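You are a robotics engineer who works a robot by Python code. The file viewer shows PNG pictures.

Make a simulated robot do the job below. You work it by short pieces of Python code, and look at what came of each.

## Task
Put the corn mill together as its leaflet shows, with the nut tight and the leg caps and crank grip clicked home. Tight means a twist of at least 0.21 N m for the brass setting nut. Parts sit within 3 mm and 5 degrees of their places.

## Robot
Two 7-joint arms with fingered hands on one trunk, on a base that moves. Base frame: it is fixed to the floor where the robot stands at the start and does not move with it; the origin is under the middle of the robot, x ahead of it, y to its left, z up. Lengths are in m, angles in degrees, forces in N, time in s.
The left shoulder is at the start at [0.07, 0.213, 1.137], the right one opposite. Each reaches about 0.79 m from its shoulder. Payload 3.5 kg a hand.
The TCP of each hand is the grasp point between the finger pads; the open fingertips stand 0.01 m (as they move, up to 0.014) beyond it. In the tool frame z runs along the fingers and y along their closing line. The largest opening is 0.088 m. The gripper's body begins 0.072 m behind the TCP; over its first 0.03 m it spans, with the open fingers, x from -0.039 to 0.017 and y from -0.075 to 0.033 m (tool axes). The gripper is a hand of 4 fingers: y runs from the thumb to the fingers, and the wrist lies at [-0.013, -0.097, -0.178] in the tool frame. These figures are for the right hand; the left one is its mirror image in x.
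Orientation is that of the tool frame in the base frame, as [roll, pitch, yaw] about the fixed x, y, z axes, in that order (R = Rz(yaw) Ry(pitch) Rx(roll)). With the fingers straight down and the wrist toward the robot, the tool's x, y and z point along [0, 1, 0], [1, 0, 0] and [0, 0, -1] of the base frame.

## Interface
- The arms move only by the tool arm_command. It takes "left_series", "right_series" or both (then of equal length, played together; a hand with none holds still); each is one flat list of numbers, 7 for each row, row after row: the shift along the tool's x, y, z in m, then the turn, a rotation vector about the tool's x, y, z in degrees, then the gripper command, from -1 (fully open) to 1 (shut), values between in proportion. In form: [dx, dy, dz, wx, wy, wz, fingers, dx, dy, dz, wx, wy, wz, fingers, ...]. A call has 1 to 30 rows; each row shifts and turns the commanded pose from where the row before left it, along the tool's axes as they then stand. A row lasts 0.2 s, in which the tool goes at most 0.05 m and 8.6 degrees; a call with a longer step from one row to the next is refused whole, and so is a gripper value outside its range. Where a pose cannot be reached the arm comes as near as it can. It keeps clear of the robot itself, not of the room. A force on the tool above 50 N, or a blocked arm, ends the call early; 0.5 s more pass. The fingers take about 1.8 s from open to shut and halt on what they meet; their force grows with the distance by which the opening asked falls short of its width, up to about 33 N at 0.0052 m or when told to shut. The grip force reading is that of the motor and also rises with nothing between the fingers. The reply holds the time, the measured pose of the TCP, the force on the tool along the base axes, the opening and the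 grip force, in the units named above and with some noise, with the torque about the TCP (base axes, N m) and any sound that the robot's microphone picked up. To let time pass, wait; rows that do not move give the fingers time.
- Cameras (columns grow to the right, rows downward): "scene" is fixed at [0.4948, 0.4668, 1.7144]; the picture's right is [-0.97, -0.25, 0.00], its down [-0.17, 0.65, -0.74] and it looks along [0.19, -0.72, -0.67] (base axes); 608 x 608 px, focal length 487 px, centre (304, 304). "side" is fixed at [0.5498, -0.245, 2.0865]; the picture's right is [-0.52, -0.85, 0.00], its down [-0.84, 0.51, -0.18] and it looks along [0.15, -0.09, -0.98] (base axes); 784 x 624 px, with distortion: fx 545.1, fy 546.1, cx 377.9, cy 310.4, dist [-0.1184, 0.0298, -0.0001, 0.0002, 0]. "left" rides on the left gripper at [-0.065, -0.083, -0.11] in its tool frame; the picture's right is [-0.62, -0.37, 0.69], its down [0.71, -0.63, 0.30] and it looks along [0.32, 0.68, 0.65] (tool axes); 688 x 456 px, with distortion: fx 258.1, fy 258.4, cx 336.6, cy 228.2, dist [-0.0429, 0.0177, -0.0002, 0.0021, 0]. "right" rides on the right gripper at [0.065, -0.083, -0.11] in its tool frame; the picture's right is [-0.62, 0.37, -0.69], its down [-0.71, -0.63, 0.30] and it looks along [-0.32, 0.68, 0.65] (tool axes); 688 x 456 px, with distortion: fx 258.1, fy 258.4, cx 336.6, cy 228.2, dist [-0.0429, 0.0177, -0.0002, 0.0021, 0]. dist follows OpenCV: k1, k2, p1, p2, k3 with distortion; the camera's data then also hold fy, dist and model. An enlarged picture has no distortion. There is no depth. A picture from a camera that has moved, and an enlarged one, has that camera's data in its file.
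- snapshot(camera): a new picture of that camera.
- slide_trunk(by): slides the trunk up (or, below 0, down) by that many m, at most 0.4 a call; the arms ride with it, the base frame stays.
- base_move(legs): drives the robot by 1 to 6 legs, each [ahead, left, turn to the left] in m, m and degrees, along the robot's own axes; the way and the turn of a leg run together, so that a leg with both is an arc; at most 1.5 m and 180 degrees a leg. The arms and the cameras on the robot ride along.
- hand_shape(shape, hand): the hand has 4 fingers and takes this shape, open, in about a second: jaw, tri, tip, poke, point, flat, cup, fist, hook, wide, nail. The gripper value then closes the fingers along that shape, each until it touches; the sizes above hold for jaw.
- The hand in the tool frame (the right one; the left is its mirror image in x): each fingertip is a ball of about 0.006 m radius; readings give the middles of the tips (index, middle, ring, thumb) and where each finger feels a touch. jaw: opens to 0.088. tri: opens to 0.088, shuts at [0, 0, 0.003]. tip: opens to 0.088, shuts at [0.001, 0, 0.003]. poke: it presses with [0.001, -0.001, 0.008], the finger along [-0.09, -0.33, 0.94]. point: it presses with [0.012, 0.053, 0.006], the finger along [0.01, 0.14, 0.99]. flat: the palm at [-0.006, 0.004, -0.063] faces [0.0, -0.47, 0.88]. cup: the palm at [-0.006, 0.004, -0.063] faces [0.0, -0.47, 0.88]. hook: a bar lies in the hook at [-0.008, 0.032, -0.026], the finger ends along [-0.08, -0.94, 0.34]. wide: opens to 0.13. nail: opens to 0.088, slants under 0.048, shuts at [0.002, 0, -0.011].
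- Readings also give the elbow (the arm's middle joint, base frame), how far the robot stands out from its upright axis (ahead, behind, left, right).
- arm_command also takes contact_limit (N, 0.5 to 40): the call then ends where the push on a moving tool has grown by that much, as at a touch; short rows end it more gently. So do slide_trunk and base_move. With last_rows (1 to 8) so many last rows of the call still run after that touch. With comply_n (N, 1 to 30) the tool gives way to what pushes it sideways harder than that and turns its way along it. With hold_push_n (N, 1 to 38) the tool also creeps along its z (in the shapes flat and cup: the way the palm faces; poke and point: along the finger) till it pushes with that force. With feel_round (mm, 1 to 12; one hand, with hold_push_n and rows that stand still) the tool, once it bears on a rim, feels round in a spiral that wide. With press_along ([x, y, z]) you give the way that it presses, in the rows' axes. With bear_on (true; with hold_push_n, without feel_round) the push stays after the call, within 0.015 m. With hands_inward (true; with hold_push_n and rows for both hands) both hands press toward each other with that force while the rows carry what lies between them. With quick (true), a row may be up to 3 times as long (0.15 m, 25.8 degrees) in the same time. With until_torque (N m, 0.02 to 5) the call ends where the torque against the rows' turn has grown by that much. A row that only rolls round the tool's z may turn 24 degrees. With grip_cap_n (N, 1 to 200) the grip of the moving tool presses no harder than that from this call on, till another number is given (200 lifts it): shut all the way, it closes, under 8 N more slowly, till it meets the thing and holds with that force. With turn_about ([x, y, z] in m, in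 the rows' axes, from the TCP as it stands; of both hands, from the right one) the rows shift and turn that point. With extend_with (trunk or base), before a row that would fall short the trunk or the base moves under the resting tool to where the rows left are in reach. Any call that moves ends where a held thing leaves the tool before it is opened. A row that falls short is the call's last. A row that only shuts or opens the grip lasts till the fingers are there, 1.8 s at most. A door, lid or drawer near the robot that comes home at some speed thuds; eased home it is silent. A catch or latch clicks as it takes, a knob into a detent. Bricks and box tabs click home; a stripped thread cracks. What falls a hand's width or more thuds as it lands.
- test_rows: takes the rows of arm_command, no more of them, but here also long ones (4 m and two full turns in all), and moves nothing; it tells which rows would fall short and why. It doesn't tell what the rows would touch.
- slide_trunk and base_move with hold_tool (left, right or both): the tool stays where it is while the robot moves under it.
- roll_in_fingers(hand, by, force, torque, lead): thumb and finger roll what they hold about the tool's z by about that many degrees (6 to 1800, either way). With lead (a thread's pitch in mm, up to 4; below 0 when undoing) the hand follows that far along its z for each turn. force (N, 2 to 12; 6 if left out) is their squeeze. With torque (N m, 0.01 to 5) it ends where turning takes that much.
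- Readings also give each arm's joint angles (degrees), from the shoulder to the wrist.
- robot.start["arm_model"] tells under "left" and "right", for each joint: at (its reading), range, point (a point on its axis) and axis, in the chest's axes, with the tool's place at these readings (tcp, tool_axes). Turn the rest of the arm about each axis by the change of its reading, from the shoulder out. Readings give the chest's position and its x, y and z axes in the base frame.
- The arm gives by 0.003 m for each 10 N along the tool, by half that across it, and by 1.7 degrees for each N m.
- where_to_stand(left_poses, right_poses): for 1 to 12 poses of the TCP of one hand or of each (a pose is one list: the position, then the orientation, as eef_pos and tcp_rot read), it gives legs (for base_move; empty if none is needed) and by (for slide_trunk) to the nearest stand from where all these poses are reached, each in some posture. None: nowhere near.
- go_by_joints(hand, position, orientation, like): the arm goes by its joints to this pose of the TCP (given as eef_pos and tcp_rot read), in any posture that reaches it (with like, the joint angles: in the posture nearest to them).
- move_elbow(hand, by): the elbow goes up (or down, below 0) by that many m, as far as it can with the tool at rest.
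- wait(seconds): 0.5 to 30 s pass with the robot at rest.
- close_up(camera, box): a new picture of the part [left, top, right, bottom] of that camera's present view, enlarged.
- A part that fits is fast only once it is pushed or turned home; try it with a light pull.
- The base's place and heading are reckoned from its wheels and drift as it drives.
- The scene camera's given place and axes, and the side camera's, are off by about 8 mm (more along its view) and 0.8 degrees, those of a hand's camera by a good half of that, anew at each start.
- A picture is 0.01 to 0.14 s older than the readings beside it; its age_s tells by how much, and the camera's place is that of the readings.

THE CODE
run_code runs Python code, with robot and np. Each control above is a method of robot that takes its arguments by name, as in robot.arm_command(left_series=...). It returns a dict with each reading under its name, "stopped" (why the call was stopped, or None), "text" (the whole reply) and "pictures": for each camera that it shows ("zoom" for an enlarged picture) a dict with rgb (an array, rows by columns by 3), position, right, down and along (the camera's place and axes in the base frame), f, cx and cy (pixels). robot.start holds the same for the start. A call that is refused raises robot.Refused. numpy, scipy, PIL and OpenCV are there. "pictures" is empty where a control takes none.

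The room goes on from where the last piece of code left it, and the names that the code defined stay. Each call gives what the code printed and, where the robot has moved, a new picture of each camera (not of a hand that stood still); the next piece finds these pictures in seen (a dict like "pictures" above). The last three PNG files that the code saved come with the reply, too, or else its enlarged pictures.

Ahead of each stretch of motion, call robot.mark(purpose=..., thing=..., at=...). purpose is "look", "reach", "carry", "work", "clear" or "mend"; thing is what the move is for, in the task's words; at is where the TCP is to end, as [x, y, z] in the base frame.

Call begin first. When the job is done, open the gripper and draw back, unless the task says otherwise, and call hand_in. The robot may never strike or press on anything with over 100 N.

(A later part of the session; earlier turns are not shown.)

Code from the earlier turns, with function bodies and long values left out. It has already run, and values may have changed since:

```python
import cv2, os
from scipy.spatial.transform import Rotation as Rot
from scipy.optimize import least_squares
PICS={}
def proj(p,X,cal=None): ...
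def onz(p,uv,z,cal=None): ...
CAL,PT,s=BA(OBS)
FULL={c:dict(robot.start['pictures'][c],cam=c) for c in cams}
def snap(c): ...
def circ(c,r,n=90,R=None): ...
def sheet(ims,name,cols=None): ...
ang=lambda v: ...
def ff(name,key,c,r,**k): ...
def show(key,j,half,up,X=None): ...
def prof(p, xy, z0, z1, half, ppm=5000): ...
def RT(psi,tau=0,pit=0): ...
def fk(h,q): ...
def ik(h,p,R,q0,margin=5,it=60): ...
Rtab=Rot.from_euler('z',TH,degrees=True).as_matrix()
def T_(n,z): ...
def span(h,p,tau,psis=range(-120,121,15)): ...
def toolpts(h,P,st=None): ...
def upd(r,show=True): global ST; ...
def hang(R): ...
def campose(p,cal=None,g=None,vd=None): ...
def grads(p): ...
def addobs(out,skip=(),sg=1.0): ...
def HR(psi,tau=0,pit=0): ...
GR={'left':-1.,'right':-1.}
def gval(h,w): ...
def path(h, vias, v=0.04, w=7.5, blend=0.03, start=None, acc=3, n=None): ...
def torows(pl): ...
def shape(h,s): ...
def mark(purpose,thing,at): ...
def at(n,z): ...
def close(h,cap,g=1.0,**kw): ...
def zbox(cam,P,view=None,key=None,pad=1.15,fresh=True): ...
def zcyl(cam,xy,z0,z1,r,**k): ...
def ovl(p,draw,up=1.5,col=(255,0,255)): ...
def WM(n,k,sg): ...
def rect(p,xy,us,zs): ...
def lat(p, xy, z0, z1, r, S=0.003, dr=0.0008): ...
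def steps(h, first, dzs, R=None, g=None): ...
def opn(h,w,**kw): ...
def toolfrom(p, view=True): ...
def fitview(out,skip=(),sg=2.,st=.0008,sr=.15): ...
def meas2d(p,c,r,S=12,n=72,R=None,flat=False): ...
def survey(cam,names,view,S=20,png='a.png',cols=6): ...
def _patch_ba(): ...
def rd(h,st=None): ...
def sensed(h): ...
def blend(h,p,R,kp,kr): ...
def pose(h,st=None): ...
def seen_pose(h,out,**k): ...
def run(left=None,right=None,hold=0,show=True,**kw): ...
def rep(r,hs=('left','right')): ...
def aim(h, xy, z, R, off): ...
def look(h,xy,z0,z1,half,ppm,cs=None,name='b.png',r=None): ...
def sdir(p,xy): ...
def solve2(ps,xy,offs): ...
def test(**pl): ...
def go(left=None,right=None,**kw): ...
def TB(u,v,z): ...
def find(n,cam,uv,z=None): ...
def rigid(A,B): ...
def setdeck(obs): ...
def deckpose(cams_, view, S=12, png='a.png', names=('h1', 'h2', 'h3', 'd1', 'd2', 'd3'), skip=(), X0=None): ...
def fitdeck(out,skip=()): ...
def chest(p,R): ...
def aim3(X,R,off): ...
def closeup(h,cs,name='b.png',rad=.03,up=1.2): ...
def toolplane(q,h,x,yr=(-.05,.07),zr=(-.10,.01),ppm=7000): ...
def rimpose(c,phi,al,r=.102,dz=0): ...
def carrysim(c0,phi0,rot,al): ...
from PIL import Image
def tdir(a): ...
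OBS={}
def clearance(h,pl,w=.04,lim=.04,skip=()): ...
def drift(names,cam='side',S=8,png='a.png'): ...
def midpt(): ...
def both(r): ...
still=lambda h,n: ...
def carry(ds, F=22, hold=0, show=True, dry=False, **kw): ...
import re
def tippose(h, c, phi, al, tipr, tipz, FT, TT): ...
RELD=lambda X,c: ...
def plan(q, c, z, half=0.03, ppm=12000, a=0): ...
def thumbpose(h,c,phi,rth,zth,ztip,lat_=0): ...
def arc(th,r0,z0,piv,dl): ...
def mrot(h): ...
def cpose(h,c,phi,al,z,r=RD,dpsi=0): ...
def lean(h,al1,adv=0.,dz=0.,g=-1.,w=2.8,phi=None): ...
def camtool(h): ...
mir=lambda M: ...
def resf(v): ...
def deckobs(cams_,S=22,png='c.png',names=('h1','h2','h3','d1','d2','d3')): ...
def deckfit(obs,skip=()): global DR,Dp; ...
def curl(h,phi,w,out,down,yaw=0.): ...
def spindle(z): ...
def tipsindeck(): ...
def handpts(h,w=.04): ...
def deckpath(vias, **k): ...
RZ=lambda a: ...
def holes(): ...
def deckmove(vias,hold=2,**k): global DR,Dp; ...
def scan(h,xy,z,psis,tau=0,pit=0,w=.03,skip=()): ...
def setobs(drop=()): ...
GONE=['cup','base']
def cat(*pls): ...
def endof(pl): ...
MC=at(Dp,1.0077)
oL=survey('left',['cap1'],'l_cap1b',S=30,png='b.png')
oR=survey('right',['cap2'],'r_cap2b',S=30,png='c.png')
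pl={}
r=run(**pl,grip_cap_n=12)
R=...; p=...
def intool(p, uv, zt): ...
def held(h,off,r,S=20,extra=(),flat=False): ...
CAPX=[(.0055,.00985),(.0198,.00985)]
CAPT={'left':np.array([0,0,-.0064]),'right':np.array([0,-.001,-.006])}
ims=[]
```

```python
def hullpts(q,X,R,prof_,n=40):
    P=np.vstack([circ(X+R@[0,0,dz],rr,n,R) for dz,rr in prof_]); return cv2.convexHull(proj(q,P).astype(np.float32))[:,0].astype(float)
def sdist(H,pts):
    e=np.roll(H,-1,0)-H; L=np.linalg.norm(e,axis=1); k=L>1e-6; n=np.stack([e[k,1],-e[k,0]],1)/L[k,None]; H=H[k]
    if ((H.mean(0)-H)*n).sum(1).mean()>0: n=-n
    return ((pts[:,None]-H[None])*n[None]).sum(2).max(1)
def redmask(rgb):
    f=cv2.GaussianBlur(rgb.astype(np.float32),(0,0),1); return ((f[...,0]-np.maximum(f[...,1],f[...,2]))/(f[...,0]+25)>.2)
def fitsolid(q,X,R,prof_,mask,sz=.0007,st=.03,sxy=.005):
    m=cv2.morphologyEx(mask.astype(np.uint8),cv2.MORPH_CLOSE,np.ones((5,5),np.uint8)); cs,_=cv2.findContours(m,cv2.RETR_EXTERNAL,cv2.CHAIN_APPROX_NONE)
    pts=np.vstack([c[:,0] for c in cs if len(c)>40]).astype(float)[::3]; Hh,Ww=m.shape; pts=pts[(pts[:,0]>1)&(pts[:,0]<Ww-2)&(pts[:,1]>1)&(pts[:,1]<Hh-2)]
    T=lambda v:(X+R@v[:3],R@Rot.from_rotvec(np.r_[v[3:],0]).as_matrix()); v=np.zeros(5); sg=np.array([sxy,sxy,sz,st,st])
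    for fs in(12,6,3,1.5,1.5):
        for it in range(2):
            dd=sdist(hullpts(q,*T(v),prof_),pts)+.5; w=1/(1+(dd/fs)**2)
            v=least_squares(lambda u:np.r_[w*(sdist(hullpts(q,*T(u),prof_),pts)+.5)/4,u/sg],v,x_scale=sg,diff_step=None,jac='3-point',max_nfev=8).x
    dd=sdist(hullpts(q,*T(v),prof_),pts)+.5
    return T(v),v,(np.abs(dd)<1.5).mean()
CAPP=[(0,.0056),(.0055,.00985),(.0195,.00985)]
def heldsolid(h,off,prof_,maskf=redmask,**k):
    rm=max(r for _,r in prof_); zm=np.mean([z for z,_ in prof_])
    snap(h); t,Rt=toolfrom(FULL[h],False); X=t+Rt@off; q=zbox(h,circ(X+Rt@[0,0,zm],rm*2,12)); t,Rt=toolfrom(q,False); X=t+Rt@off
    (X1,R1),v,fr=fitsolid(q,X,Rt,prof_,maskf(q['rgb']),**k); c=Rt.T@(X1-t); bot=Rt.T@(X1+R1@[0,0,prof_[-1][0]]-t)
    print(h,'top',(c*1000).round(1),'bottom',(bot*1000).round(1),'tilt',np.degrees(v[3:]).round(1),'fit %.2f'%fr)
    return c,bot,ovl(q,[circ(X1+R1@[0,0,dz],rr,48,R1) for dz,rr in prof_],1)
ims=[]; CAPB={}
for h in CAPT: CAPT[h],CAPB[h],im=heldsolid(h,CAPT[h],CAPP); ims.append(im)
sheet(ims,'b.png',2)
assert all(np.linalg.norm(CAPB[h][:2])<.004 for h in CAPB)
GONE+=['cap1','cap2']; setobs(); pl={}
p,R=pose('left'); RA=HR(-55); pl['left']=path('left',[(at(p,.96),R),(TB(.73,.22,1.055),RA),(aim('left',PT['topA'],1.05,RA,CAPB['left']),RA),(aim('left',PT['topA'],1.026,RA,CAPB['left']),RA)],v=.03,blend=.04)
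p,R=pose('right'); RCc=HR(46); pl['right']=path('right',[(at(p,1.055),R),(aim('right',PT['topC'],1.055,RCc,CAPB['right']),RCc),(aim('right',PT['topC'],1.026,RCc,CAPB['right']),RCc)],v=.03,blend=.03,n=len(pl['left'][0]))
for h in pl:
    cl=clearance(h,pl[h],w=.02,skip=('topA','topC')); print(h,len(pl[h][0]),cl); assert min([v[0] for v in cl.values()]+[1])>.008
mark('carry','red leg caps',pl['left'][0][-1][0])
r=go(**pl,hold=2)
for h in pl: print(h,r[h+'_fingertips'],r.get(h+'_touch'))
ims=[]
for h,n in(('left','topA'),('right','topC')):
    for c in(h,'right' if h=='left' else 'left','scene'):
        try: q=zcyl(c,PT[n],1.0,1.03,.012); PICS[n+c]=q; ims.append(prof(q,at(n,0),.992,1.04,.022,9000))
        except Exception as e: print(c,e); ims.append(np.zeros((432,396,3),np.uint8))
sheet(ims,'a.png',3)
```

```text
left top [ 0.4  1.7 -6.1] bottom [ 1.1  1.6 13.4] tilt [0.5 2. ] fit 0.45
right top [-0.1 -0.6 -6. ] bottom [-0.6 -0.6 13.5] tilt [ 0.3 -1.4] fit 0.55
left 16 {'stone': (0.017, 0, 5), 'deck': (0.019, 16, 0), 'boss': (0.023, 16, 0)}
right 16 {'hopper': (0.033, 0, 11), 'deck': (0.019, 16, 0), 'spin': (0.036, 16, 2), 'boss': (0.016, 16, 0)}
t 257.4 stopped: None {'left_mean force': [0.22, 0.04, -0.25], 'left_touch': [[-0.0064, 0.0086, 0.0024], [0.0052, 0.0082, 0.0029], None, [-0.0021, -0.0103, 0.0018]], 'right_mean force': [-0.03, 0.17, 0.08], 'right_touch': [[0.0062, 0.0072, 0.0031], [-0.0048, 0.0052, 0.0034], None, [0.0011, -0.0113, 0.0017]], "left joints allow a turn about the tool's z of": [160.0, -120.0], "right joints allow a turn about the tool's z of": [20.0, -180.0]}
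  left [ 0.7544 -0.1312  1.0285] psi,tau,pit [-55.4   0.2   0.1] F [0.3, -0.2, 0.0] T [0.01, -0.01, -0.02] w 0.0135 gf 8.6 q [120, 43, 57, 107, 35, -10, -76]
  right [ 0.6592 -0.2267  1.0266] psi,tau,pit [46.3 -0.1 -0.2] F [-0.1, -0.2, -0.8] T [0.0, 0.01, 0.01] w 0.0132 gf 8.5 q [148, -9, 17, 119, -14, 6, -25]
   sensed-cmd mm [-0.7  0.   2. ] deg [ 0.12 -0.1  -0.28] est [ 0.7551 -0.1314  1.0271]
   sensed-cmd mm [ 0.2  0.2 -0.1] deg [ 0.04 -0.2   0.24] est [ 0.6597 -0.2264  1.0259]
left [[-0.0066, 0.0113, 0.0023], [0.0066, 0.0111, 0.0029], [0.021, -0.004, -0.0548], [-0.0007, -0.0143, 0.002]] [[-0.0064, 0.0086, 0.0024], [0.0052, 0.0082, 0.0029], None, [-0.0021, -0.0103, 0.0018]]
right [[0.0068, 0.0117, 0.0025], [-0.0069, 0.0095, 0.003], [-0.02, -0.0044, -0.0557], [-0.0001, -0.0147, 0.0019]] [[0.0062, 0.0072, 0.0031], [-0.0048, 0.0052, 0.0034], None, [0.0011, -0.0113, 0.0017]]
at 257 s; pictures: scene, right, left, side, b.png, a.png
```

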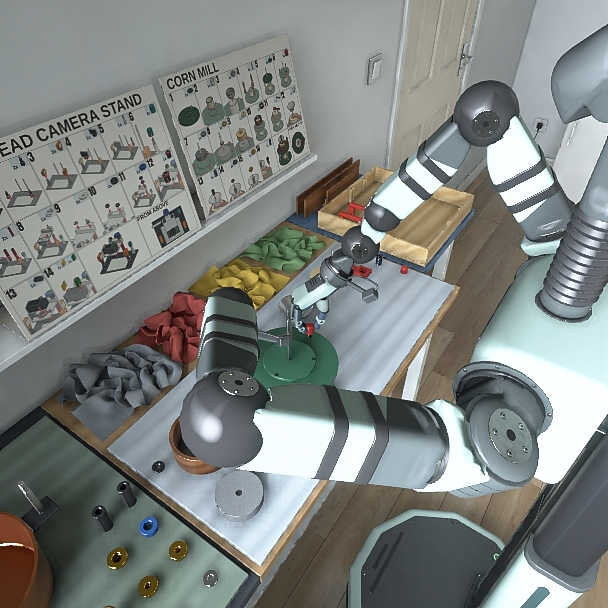

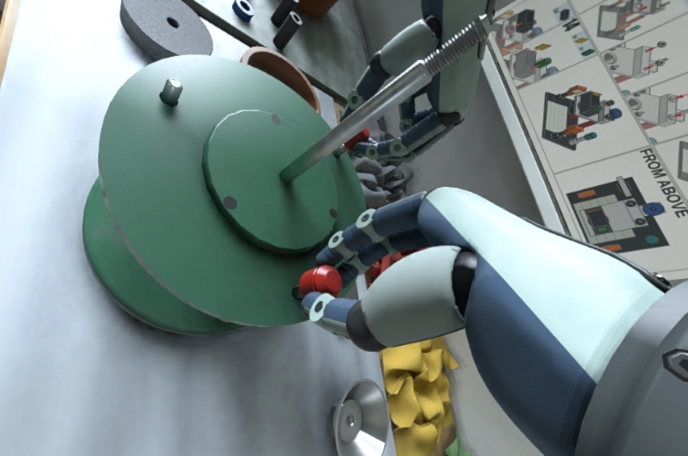

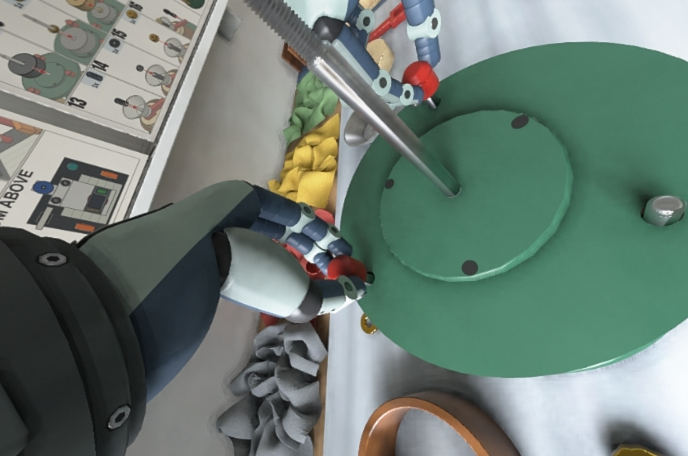

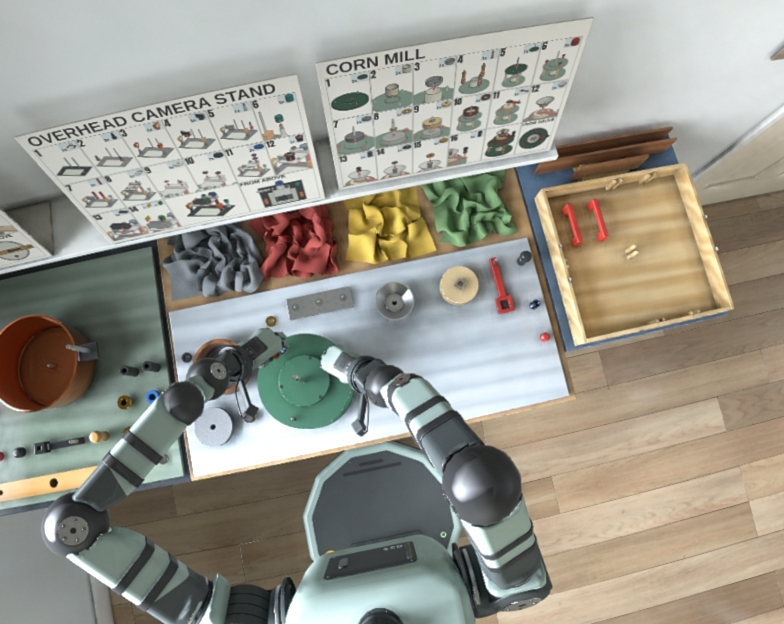

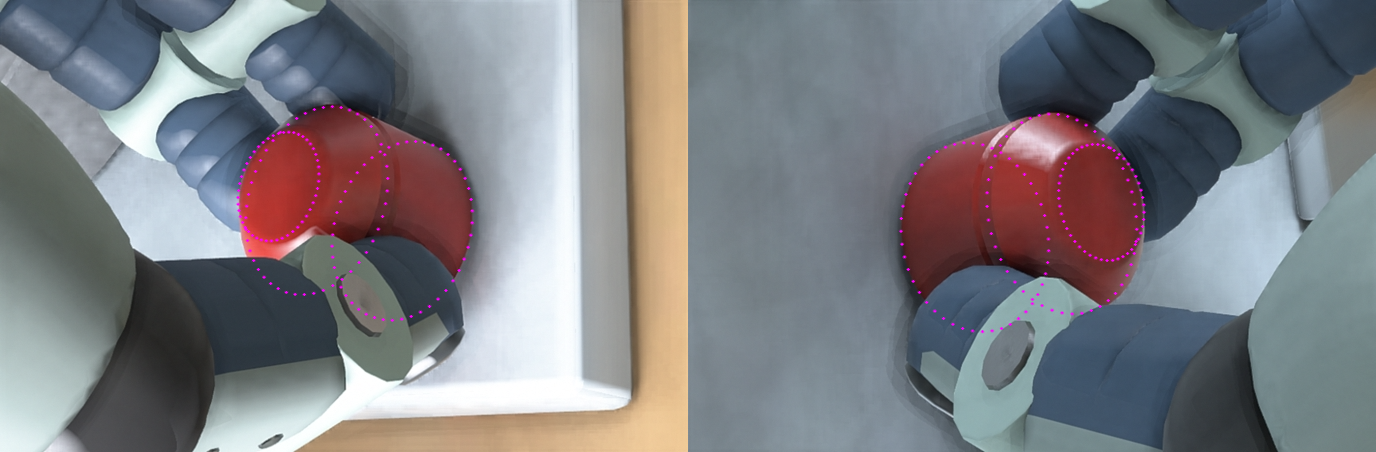

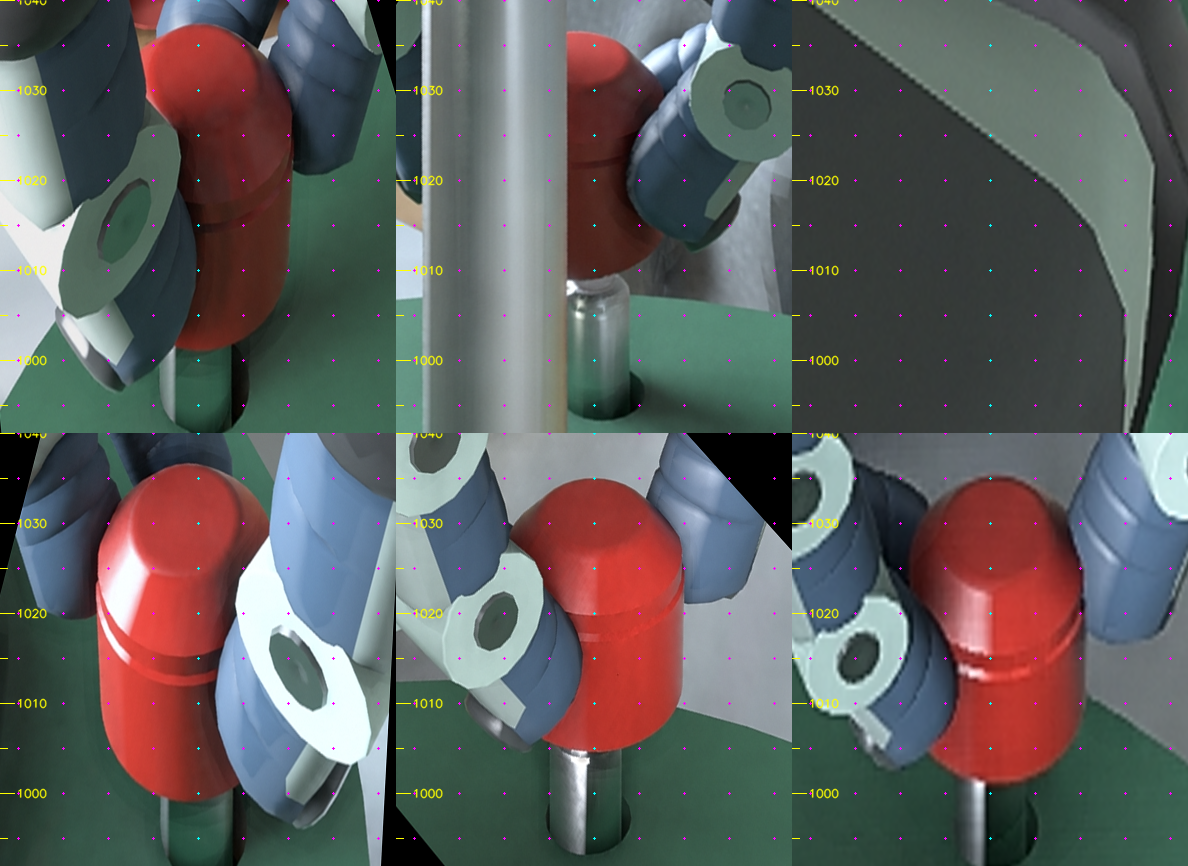

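```python
dC=solve2([PICS['topCright'],PICS['topCleft'],PICS['topCscene']],PT['topC'],[-.85,.9,.55])
q=PICS['topAright']; Rv=np.diag([1,-1,-1.]); 
(X1,R1),v,fr=fitsolid(q,at('topA',1.033),Rv,CAPP,redmask(q['rgb']),sz=.002,st=.02); bot=X1+R1@[0,0,.0195]; print(bot,fr,(bot-PT['topA'])[:2]@sdir(q,PT['topA'])*1000)
Image.fromarray(ovl(q,[circ(X1+R1@[0,0,dz],rr,48,R1) for dz,rr in CAPP],1.5)).save('a.png')
dA=solve2([PICS['topAleft'],PICS['topAright']],PT['topA'],[.55,-1.5])
ims=[]
for h in CAPT: CAPT[h],CAPB[h],im=heldsolid(h,CAPT[h],CAPP); ims.append(im)
sheet(ims,'b.png',2)
for h,n in(('left','topA'),('right','topC')):
    p,R=pose(h); print(h,((p+R@CAPB[h]-PT[n])*1000).round(1))
```

```text
offset mm [-0.84  1.09]
[ 0.7584 -0.1297  1.0134] 0.2857142857142857 -2.2884590409511203
offset mm [-1.99  0.88]
left top [ 0.4  1.1 -5.9] bottom [ 1.   0.9 13.6] tilt [0.3 1.8] fit 0.23
right top [ 0.7 -0.5 -6.3] bottom [ 0.1 -0.8 13.2] tilt [ 1.  -1.7] fit 0.31
left [-0.6  0.6  5.8]
right [-0.3  0.6  5.1]
at 257 s; pictures: a.png, b.png
```

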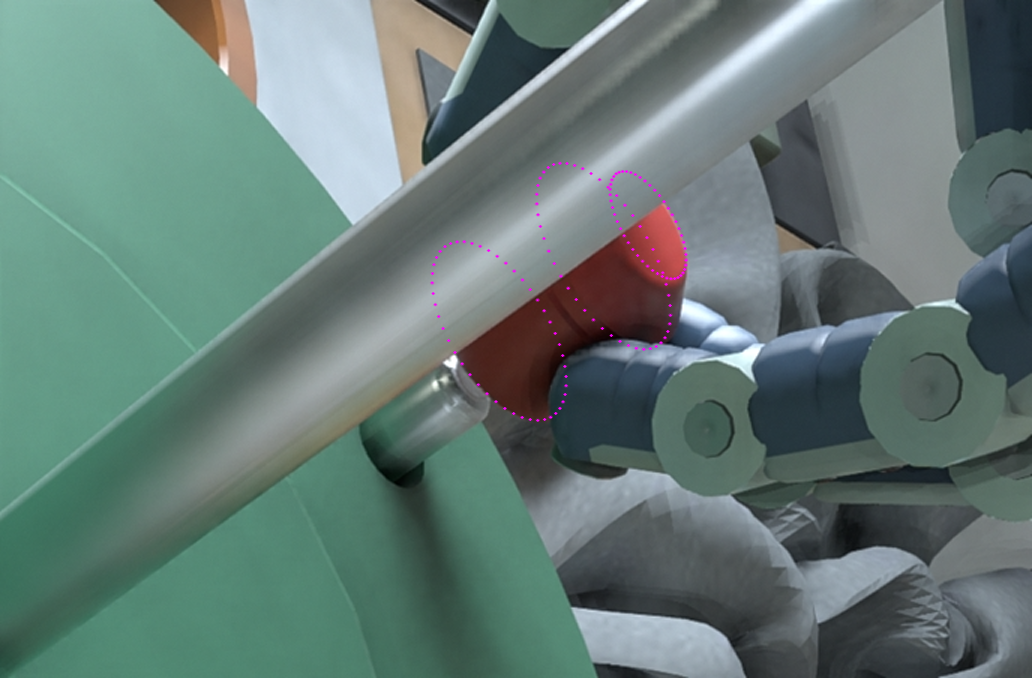

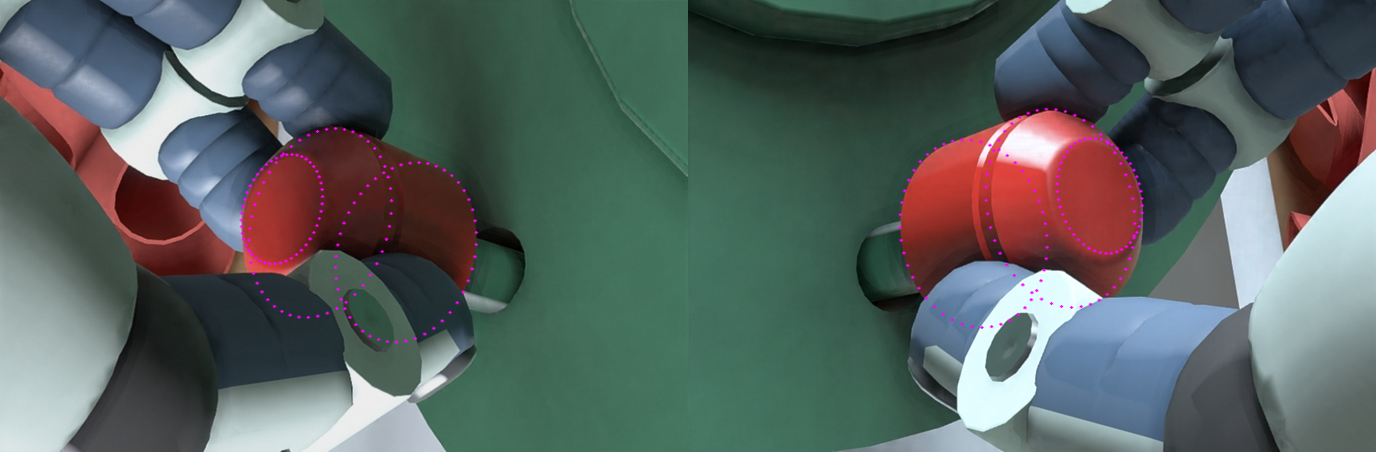

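```python
def sound(r): return [l for l in r['text'].split('\n') if re.search('sound|heard|click|thud|crack|microphone',l)]
dA=solve2([PICS['topAleft'],PICS['topAright']],PT['topA'],[.55,-1.75]); pl={}
for h,dd in(('left',dA),('right',dC)):
    p,R=pose(h); pl[h]=steps(h,p-dd-[0,0,.0015],[.002]*9)
mark('work','red leg caps (press onto the pins)',pl['left'][0][-1][0])
r=go(**pl,contact_limit=5); print(sound(r))
for h in pl: print(h,r[h+'_fingertips'],r.get(h+'_touch'))
ims=[]
for h,n in(('left','topA'),('right','topC')):
    for c in(h,'right' if h=='left' else 'left'):
        q=zcyl(c,PT[n],1.0,1.03,.012); PICS[n+c]=q; ims.append(prof(q,at(n,0),.985,1.035,.022,9000))
sheet(ims,'a.png',4)
```

```text
offset mm [-2.22  1.06]
t 259.9 stopped: None {'left_touch': [[-0.0052, 0.0085, 0.0028], [0.0059, 0.0078, 0.0031], None, [-0.0009, -0.0099, 0.0013]], 'right_touch': [[0.0066, 0.0071, 0.0032], [-0.0066, 0.0067, 0.003], None, [0.0009, -0.01, 0.0017]], "left joints allow a turn about the tool's z of": [160.0, -130.0], "right joints allow a turn about the tool's z of": [20.0, -180.0], 'heard': 'snap, snap'}
  left [ 0.7564 -0.132   1.0098] psi,tau,pit [-55.4   0.2  -0.1] F [-0.2, 0.5, 2.6] T [-0.01, 0.02, 0.0] w 0.0129 gf 12.1 q [117, 42, 56, 106, 33, -8, -77]
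  right [ 0.6591 -0.2271  1.0104] psi,tau,pit [46.4 -0.1 -0.3] F [-0.3, 1.6, 3.7] T [0.05, 0.01, 0.03] w 0.0126 gf 12.0 q [144, -9, 16, 118, -15, 8, -27]
   sensed-cmd mm [-0.8  0.5  1.4] deg [-0.06 -0.17 -0.23] est [ 0.7571 -0.1323  1.008 ]
   sensed-cmd mm [-0.4  0.1  3.3] deg [ 0.06 -0.19  0.24] est [ 0.6603 -0.2275  1.0097]
['heard: snap, snap']
left [[-0.0071, 0.011, 0.0028], [0.0078, 0.0106, 0.0028], [0.021, -0.004, -0.0548], [-0.0001, -0.0135, 0.0019]] [[-0.0052, 0.0085, 0.0028], [0.0059, 0.0078, 0.0031], None, [-0.0009, -0.0099, 0.0013]]
right [[0.0068, 0.0117, 0.0025], [-0.0081, 0.009, 0.0031], [-0.02, -0.0044, -0.0557], [0.0005, -0.0142, 0.0021]] [[0.0066, 0.0071, 0.0032], [-0.0066, 0.0067, 0.003], None, [0.0009, -0.01, 0.0017]]
at 260 s; pictures: scene, right, left, side, a.png
```

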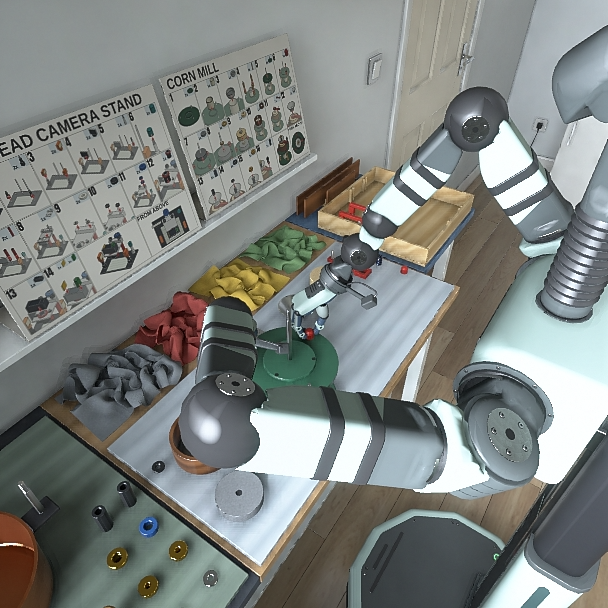

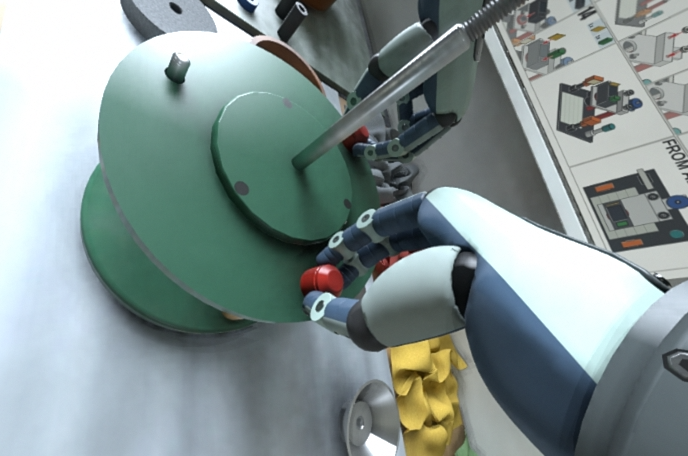

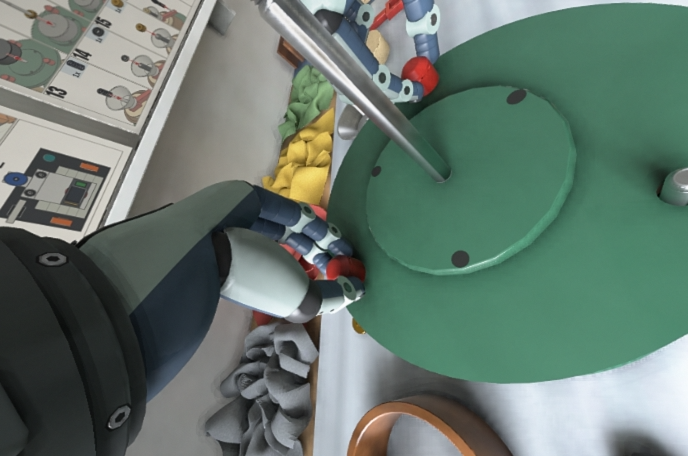

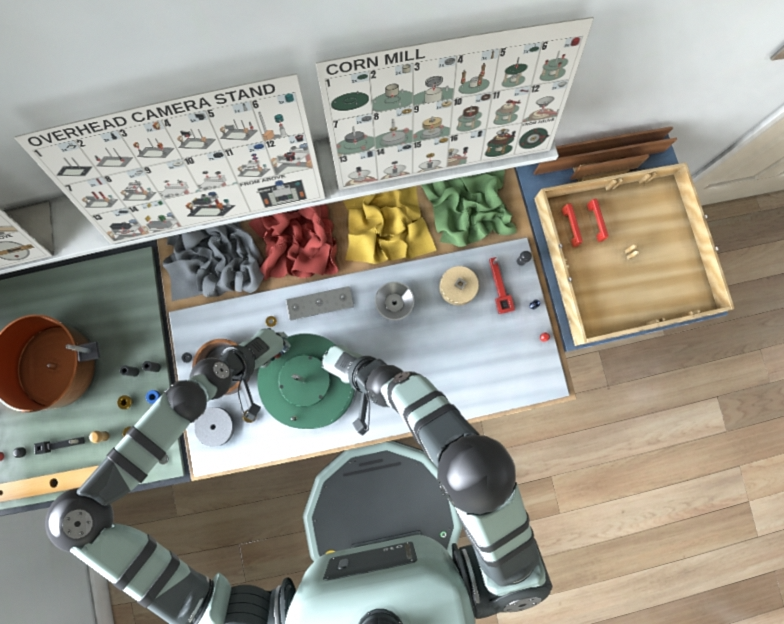

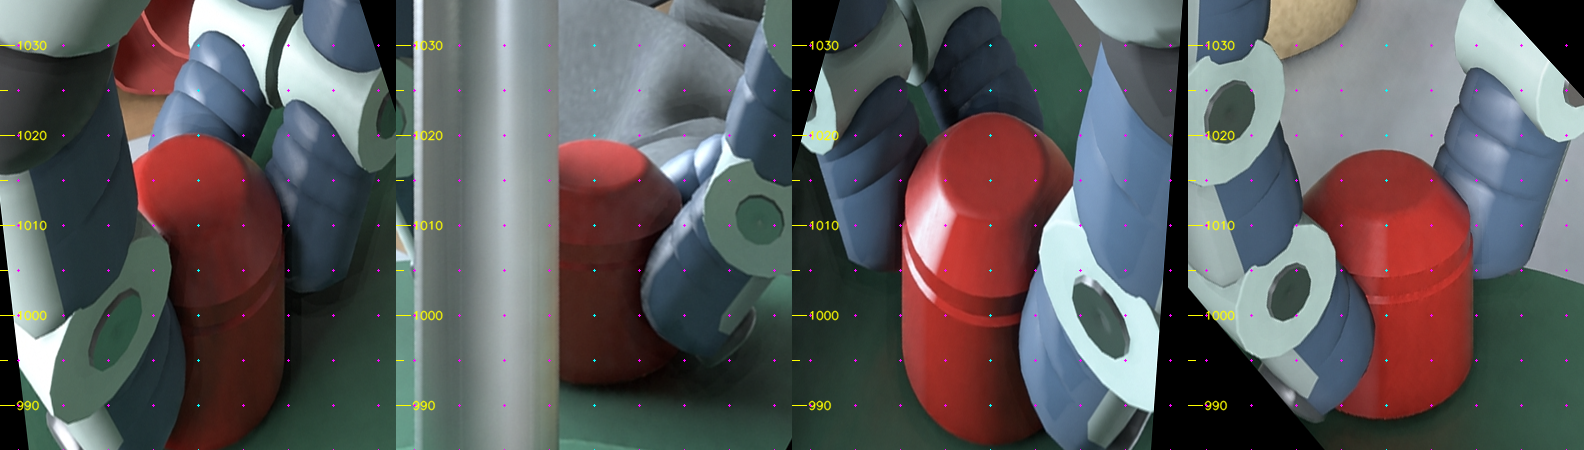

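```python
pl={}
for h,up in(('left',.0019),('right',.0023)):
    p,R=pose(h); pl[h]=steps(h,p+[0,0,up],[-up])
r=run(**pl,hold=3); print(sound(r)); print(r['left_mean force'],r['right_mean force'])
ims=[]
for h,n in(('left','topA'),('right','topC')):
    c='right' if h=='left' else 'left'
    q=zcyl(c,PT[n],1.0,1.03,.012); ims.append(prof(q,at(n,0),.985,1.035,.022,9000))
sheet(ims,'a.png',4)
```

```text
t 261.3 stopped: None {'left_mean force': [-0.86, -0.18, -1.35], 'left_touch': [[-0.0044, 0.0084, 0.003], [0.0058, 0.0079, 0.003], None, [-0.0016, -0.0089, 0.002]], 'right_mean force': [0.62, 0.59, -3.35], 'right_touch': [[0.0056, 0.0084, 0.0027], [-0.0046, 0.0069, 0.0032], None, [-0.0001, -0.0098, 0.0014]], "left joints allow a turn about the tool's z of": [160.0, -120.0], "right joints allow a turn about the tool's z of": [20.0, -180.0]}
  left [ 0.757  -0.1309  1.0097] psi,tau,pit [-55.2   0.2   0.1] F [-0.1, -0.1, -2.3] T [-0.01, -0.01, -0.01] w 0.0122 gf 11.8 q [117, 42, 56, 106, 33, -8, -77]
  right [ 0.6594 -0.2274  1.0115] psi,tau,pit [46.3 -0.1 -0.2] F [0.7, -0.2, -3.5] T [0.03, -0.02, 0.01] w 0.0119 gf 11.7 q [145, -9, 17, 119, -14, 8, -26]
   sensed-cmd mm [-0.1  0.4 -2.2] deg [ 0.13 -0.03 -0.03] est [ 0.7571 -0.1322  1.0112]
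   sensed-cmd mm [-0.6 -0.4 -3.5] deg [ 0.01 -0.01  0.  ] est [ 0.66   -0.2277  1.0108]
[]
[-0.86, -0.18, -1.35] [0.62, 0.59, -3.35]
at 261 s; pictures: scene, side, a.png
```

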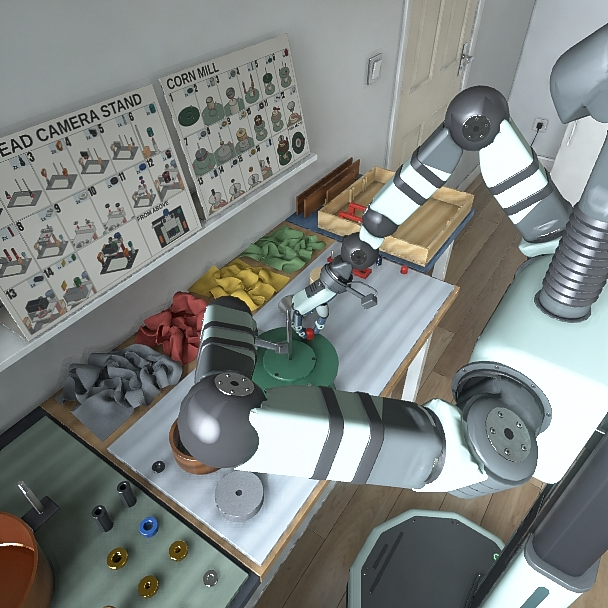

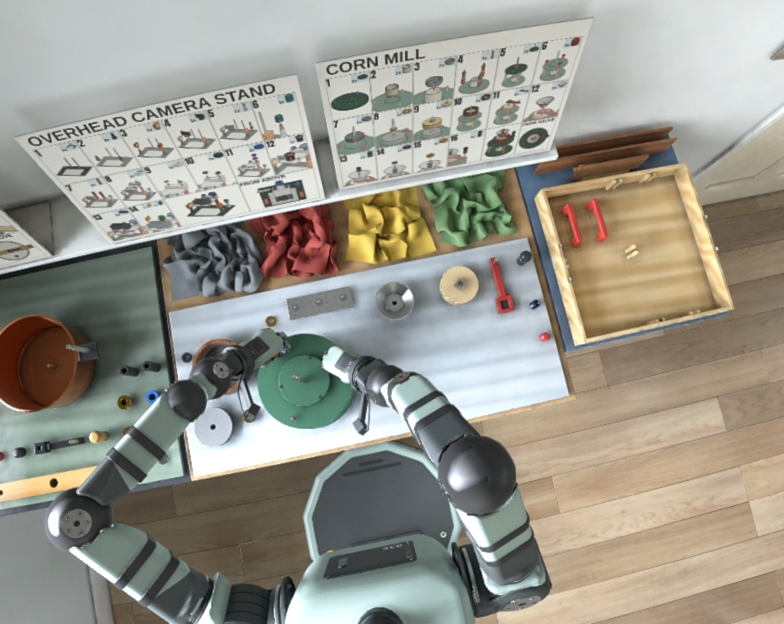

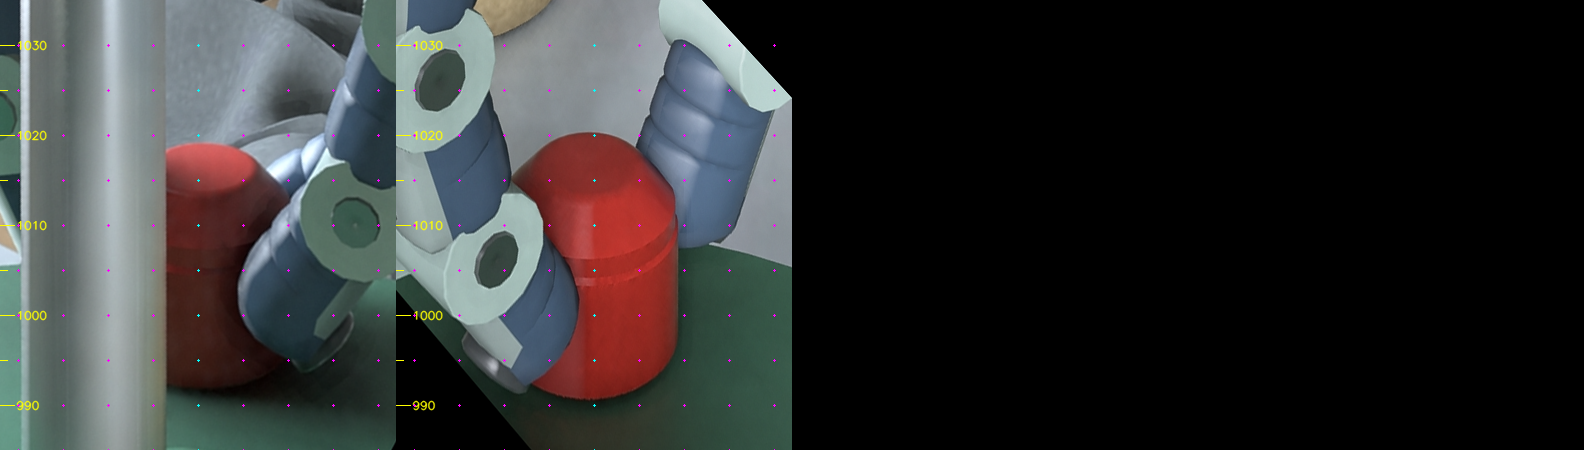

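```python
OBS_EXTRA={}
setobs(); OBS['spin']=(MC[:2],.005,1.133)
for z,xy,sk in((.886,PT['stoneT'],('stone',)),(1.165,MC,('spin',)),(1.016,MC,('boss','deck'))):
    print('L',z,scan('left',xy,z,(-90,-70,-55,-40,-25,-10),tau=-28,w=.088,skip=sk))
for z,xy,sk in((.89,PT['runnerT'],('runner',)),(1.17,MC,('spin',)),(1.045,MC,('boss','deck'))):
    print('R',z,scan('right',xy,z,(90,70,55,40,25,10,-10),tau=28,w=.088,skip=sk))
print(HR(-45,-28)[:,0],Rtab.T@HR(-45,-28)@[.013,-.097,-.178])
ims=[]
for n,z1 in(('stoneT',.894),('runnerT',.912)):
    for c in('side','scene'):
        ims.append(zcyl(c,PT[n],.872,z1,.05)['rgb'])
sheet(ims,'a.png',2)
```

```text
L 0.886 ["-90:q4=75,q7=-128{'hoop': 0.005}", "-70:q4=83,q7=-112{'hoop': 0.009}", "-55:q4=91,q7=-100{'hoop': 0.005}", "-40:q4=99,q7=-90{'hoop': 0.003}", "-25:q4=107,q7=-80{'hoop': 0.004}", "-10:q4=115,q7=-72{'hoop': 0.006}"]
L 1.165 ['-90:q4=77,q7=-87', '-70:q4=91,q7=-67', '-55:q4=101,q7=-52', '-40:q4=110,q7=-38', '-25:q4=118,q7=-23', '-10:q4=125,q7=-5']
L 1.016 ["-90:q4=81,q7=-92{'topC': 0.007, 'spin': 0.014}", "-70:q4=95,q7=-74{'topC': 0.011, 'spin': 0.014}", "-55:q4=104,q7=-62{'topA': 0.027, 'topB': 0.023, 'topC': 0.019, 'spin': 0.014}", "-40:q4=114,q7=-50{'topA': 0.022, 'topB': 0.014, 'spin': 0.014}", "-25:q4=122,q7=-36{'topA': 0.022, 'topB': 0.011, 'spin': 0.014}", "-10:q4=129,q7=-19{'topA': 0.024, 'topB': 0.012, 'spin': 0.014}"]
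R 0.89 ['90:-', '70:-', '55:-', '40:q4=15,q7=-43', '25:q4=44,q7=-21', '10:q4=64,q7=-17', '-10:q4=81,q7=-6']
R 1.17 ['90:q4=63,q7=-20', '70:q4=82,q7=-14', '55:q4=93,q7=-8', '40:q4=103,q7=1', '25:q4=110,q7=13', '10:q4=115,q7=30', '-10:q4=117,q7=50']
R 1.045 ["90:q4=68,q7=-32{'topC': 0.024, 'spin': 0.014}", "70:q4=85,q7=-25{'spin': 0.014}", "55:q4=97,q7=-19{'topA': 0.025, 'spin': 0.014}", "40:q4=106,q7=-9{'topA': 0.022, 'spin': 0.014}", "25:q4=114,q7=4{'topA': 0.025, 'spin': 0.014}", "10:q4=119,q7=25{'topA': 0.03, 'spin': 0.014}", "-10:q4=120,q7=57{'topB': 0.027, 'spin': 0.014}"]
[ 0.7983  0.3773 -0.4695] [-0.0014  0.1358  0.1511]
at 261 s; pictures: a.png
```

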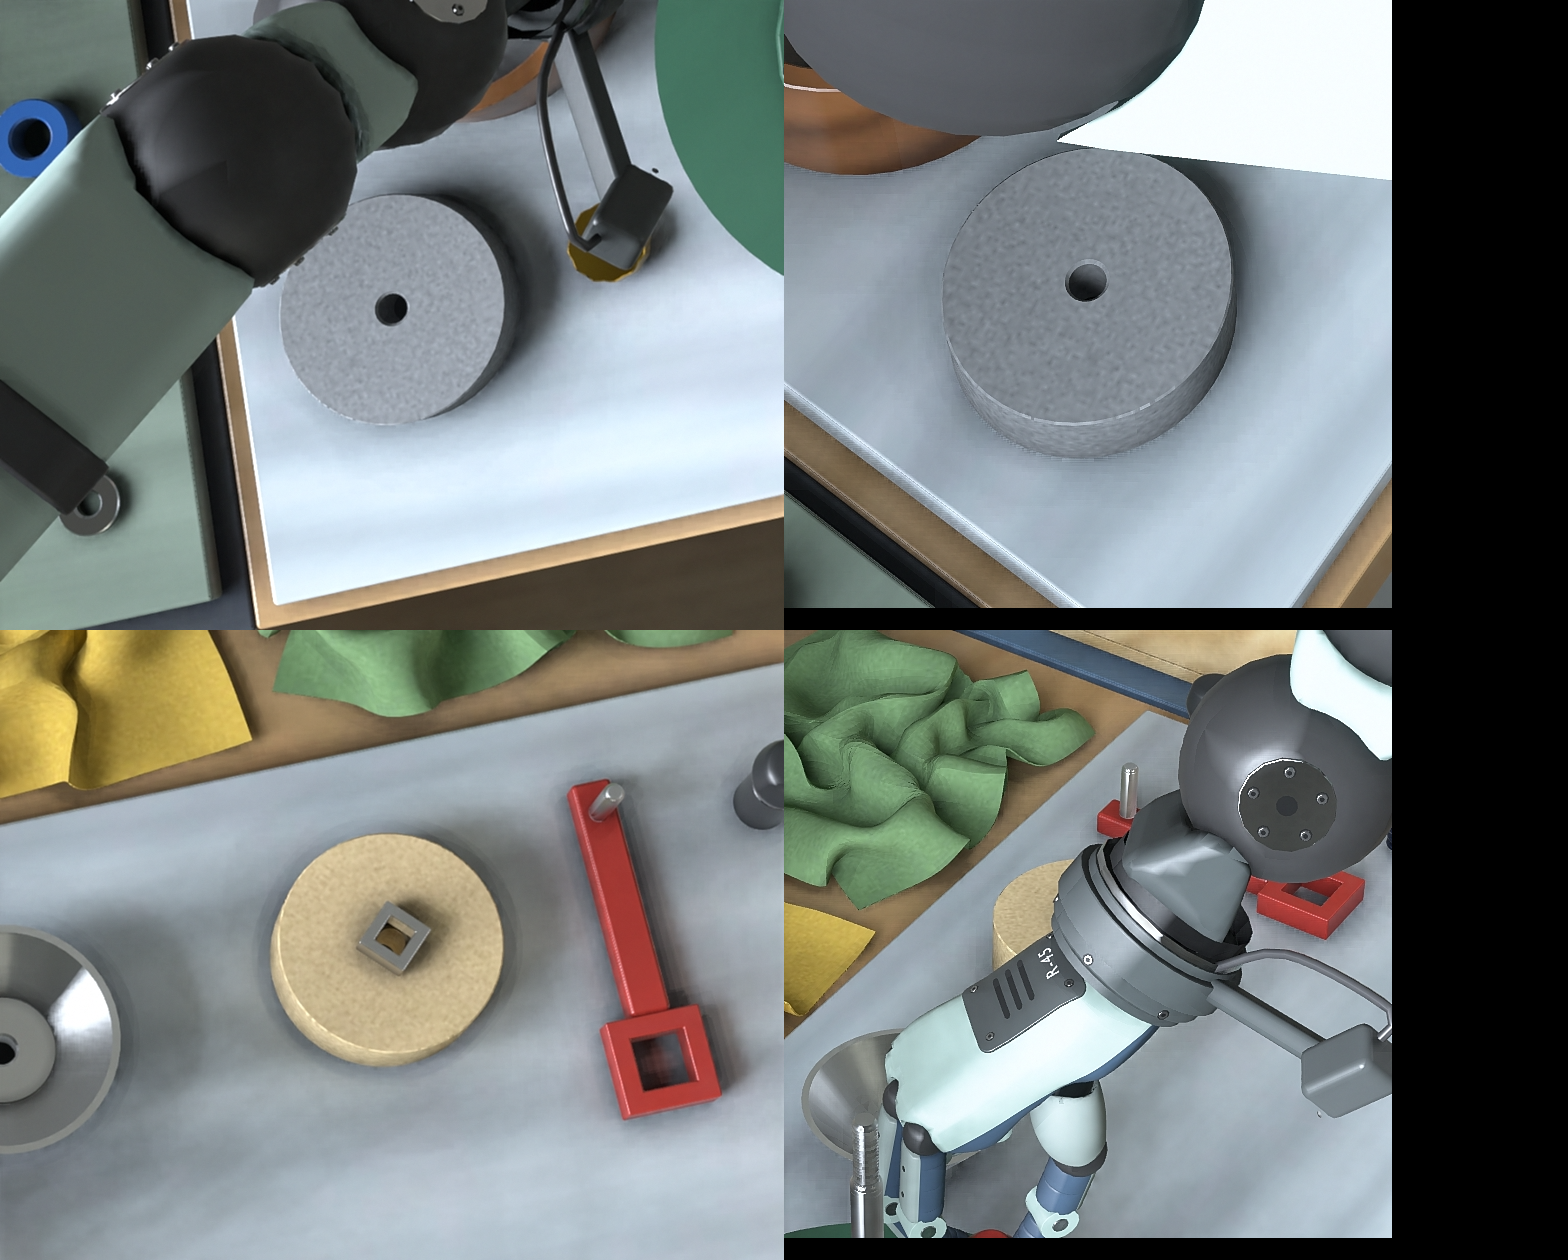

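```python
for tau in(-26,):
    print('L',scan('left',PT['stoneT'],.886,(-75,-65,0,10,20,30,45,60),tau=tau,w=.088,skip=('stone',)))
    for psi in(0,10,20,30):
        print('  off',scan('left',PT['stoneT']+tdir(psi+90)*.025,.93,(psi,),tau=tau,w=.088,skip=('stone',)))
print(scan('right',PT['cap3'],.886,(10,20,30,40),w=.04,skip=('cap3',)))
```

```text
L ["-75:q4=83,q7=-116{'hoop': 0.01}", "-65:q4=87,q7=-109{'hoop': 0.009}", "0:q4=121,q7=-66{'hoop': 0.011}", "10:q4=125,q7=-60{'hoop': 0.018}", "20:q4=129,q7=-53{'hoop': 0.024}", '30:q4=132,q7=-45', '45:q4=135,q7=-21', '60:q4=135,q7=78']
  off ["0:q4=122,q7=-66{'hoop': 0.029}"]
  off ['10:q4=127,q7=-58']
  off ['20:q4=132,q7=-50']
  off ['30:q4=137,q7=-40']
["10:q4=98,q7=-56{'spring': 0.026}", "20:q4=93,q7=-63{'spring': 0.026}", "30:q4=87,q7=-69{'spring': 0.028}", '40:q4=82,q7=-74']
at 261 s; pictures: none, as the robot has not moved
```

```python
def release(h,w,dz=0.,n=3):
    p,R=pose(h); return [(p+[0,0,dz],R,gval(h,w))]*n,(p,R)
pl={}; RS=HR(12,-27); OFFS=tdir(102)*.022
a=release('left',.032,-.0012); p,R=endof(a); GRs=dict(GR); GR['left']=gval('left',.032)
pl['left']=cat(a,path('left',[(at(p,1.055),R),(TB(.72,.26,1.05),HR(-30,-12),0),(at(PT['stoneT']+OFFS,.975),RS,-1),(at(PT['stoneT']+OFFS,.925),RS,-1)],start=(p,R),v=.035,blend=.04))
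a=release('right',.032,-.0022); p,R=endof(a); GR['right']=gval('right',.032)
pl['right']=cat(a,path('right',[(at(p,1.055),R),(at(p+tdir(-95)*.12,1.055),R),(at('cap3',.965),HR(22),gval('right',.038)),(at('cap3',.915),HR(22))],start=(p,R),v=.04,blend=.04))
GR.update(GRs)
for h in pl:
    cl=clearance(h,(pl[h][0][5:],pl[h][0][4][:2]),w=.088 if h=='left' else .04); print(h,len(pl[h][0]),cl)
mark('reach','third red leg cap, and the bed stone',at('cap3',.886))
r=go(**pl,hold=1); print(sound(r))
oR=survey('right',['cap3'],'r_cap3',S=30,png='c.png'); seen_pose('right',oR)
oL=survey('left',['stoneT'],'l_st',S=14,png='b.png'); seen_pose('left',oL)
ims=[zcyl('scene',MC,.99,1.03,.1)['rgb']]; sheet(ims,'a.png')
```

```text
left 18 {'topA': (0.029, 2, 0), 'deck': (0.036, 0, 0), 'hoop': (0.036, 13, 0), 'stone': (0.022, 13, 4)}
right 19 {'topC': (0.024, 0, 0), 'spin': (0.038, 0, 2), 'boss': (0.036, 0, 0), 'cap3': (0.019, 14, 8), 'spring': (0.037, 14, 4)}
t 266.1 stopped: None {"left joints allow a turn about the tool's z of": [190.0, -240.0], "right joints allow a turn about the tool's z of": [290.0, -170.0]}
  left [0.7115 0.1013 0.9248] psi,tau,pit [ 11.8 -26.9  -0. ] F [-0.3, 0.8, 0.4] T [0.0, -0.03, -0.04] w 0.0862 gf 0.1 q [126, 108, 40, 128, 37, 16, -60]
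  right [ 0.4925 -0.656   0.9169] psi,tau,pit [22.2  0.  -0.2] F [0.9, -0.1, -0.4] T [0.01, 0.03, -0.01] w 0.0374 gf 0.1 q [136, 47, -29, 96, -29, -12, -67]
   sensed-cmd mm [-1.3 -1.5 -0.4] deg [ 0.13  0.1  -0.12] est [0.7116 0.102  0.9248]
   sensed-cmd mm [ 1.4 -0.5  1.6] deg [ 0.06 -0.19  0.12] est [ 0.4919 -0.656   0.9159]
[]
r_cap3 [-0.6  0.1 -0.1] [-0.01 -0.05  0.01] res [-0.2  0. ]
  tool seen [ 0.4922 -0.6559  0.9159] cam [ 0.4926 -0.6564  0.9164] read [ 0.4919 -0.656   0.9159]
l_st [ 0.6 -0.2 -0.1] [ 0.02  0.06 -0.01] res [ 0.4 -0.1]
  tool seen [0.7103 0.1007 0.9243] cam [0.7106 0.1015 0.9244] read [0.7116 0.102  0.9248]
at 266 s; pictures: scene, right, left, side, c.png, b.png, a.png
```

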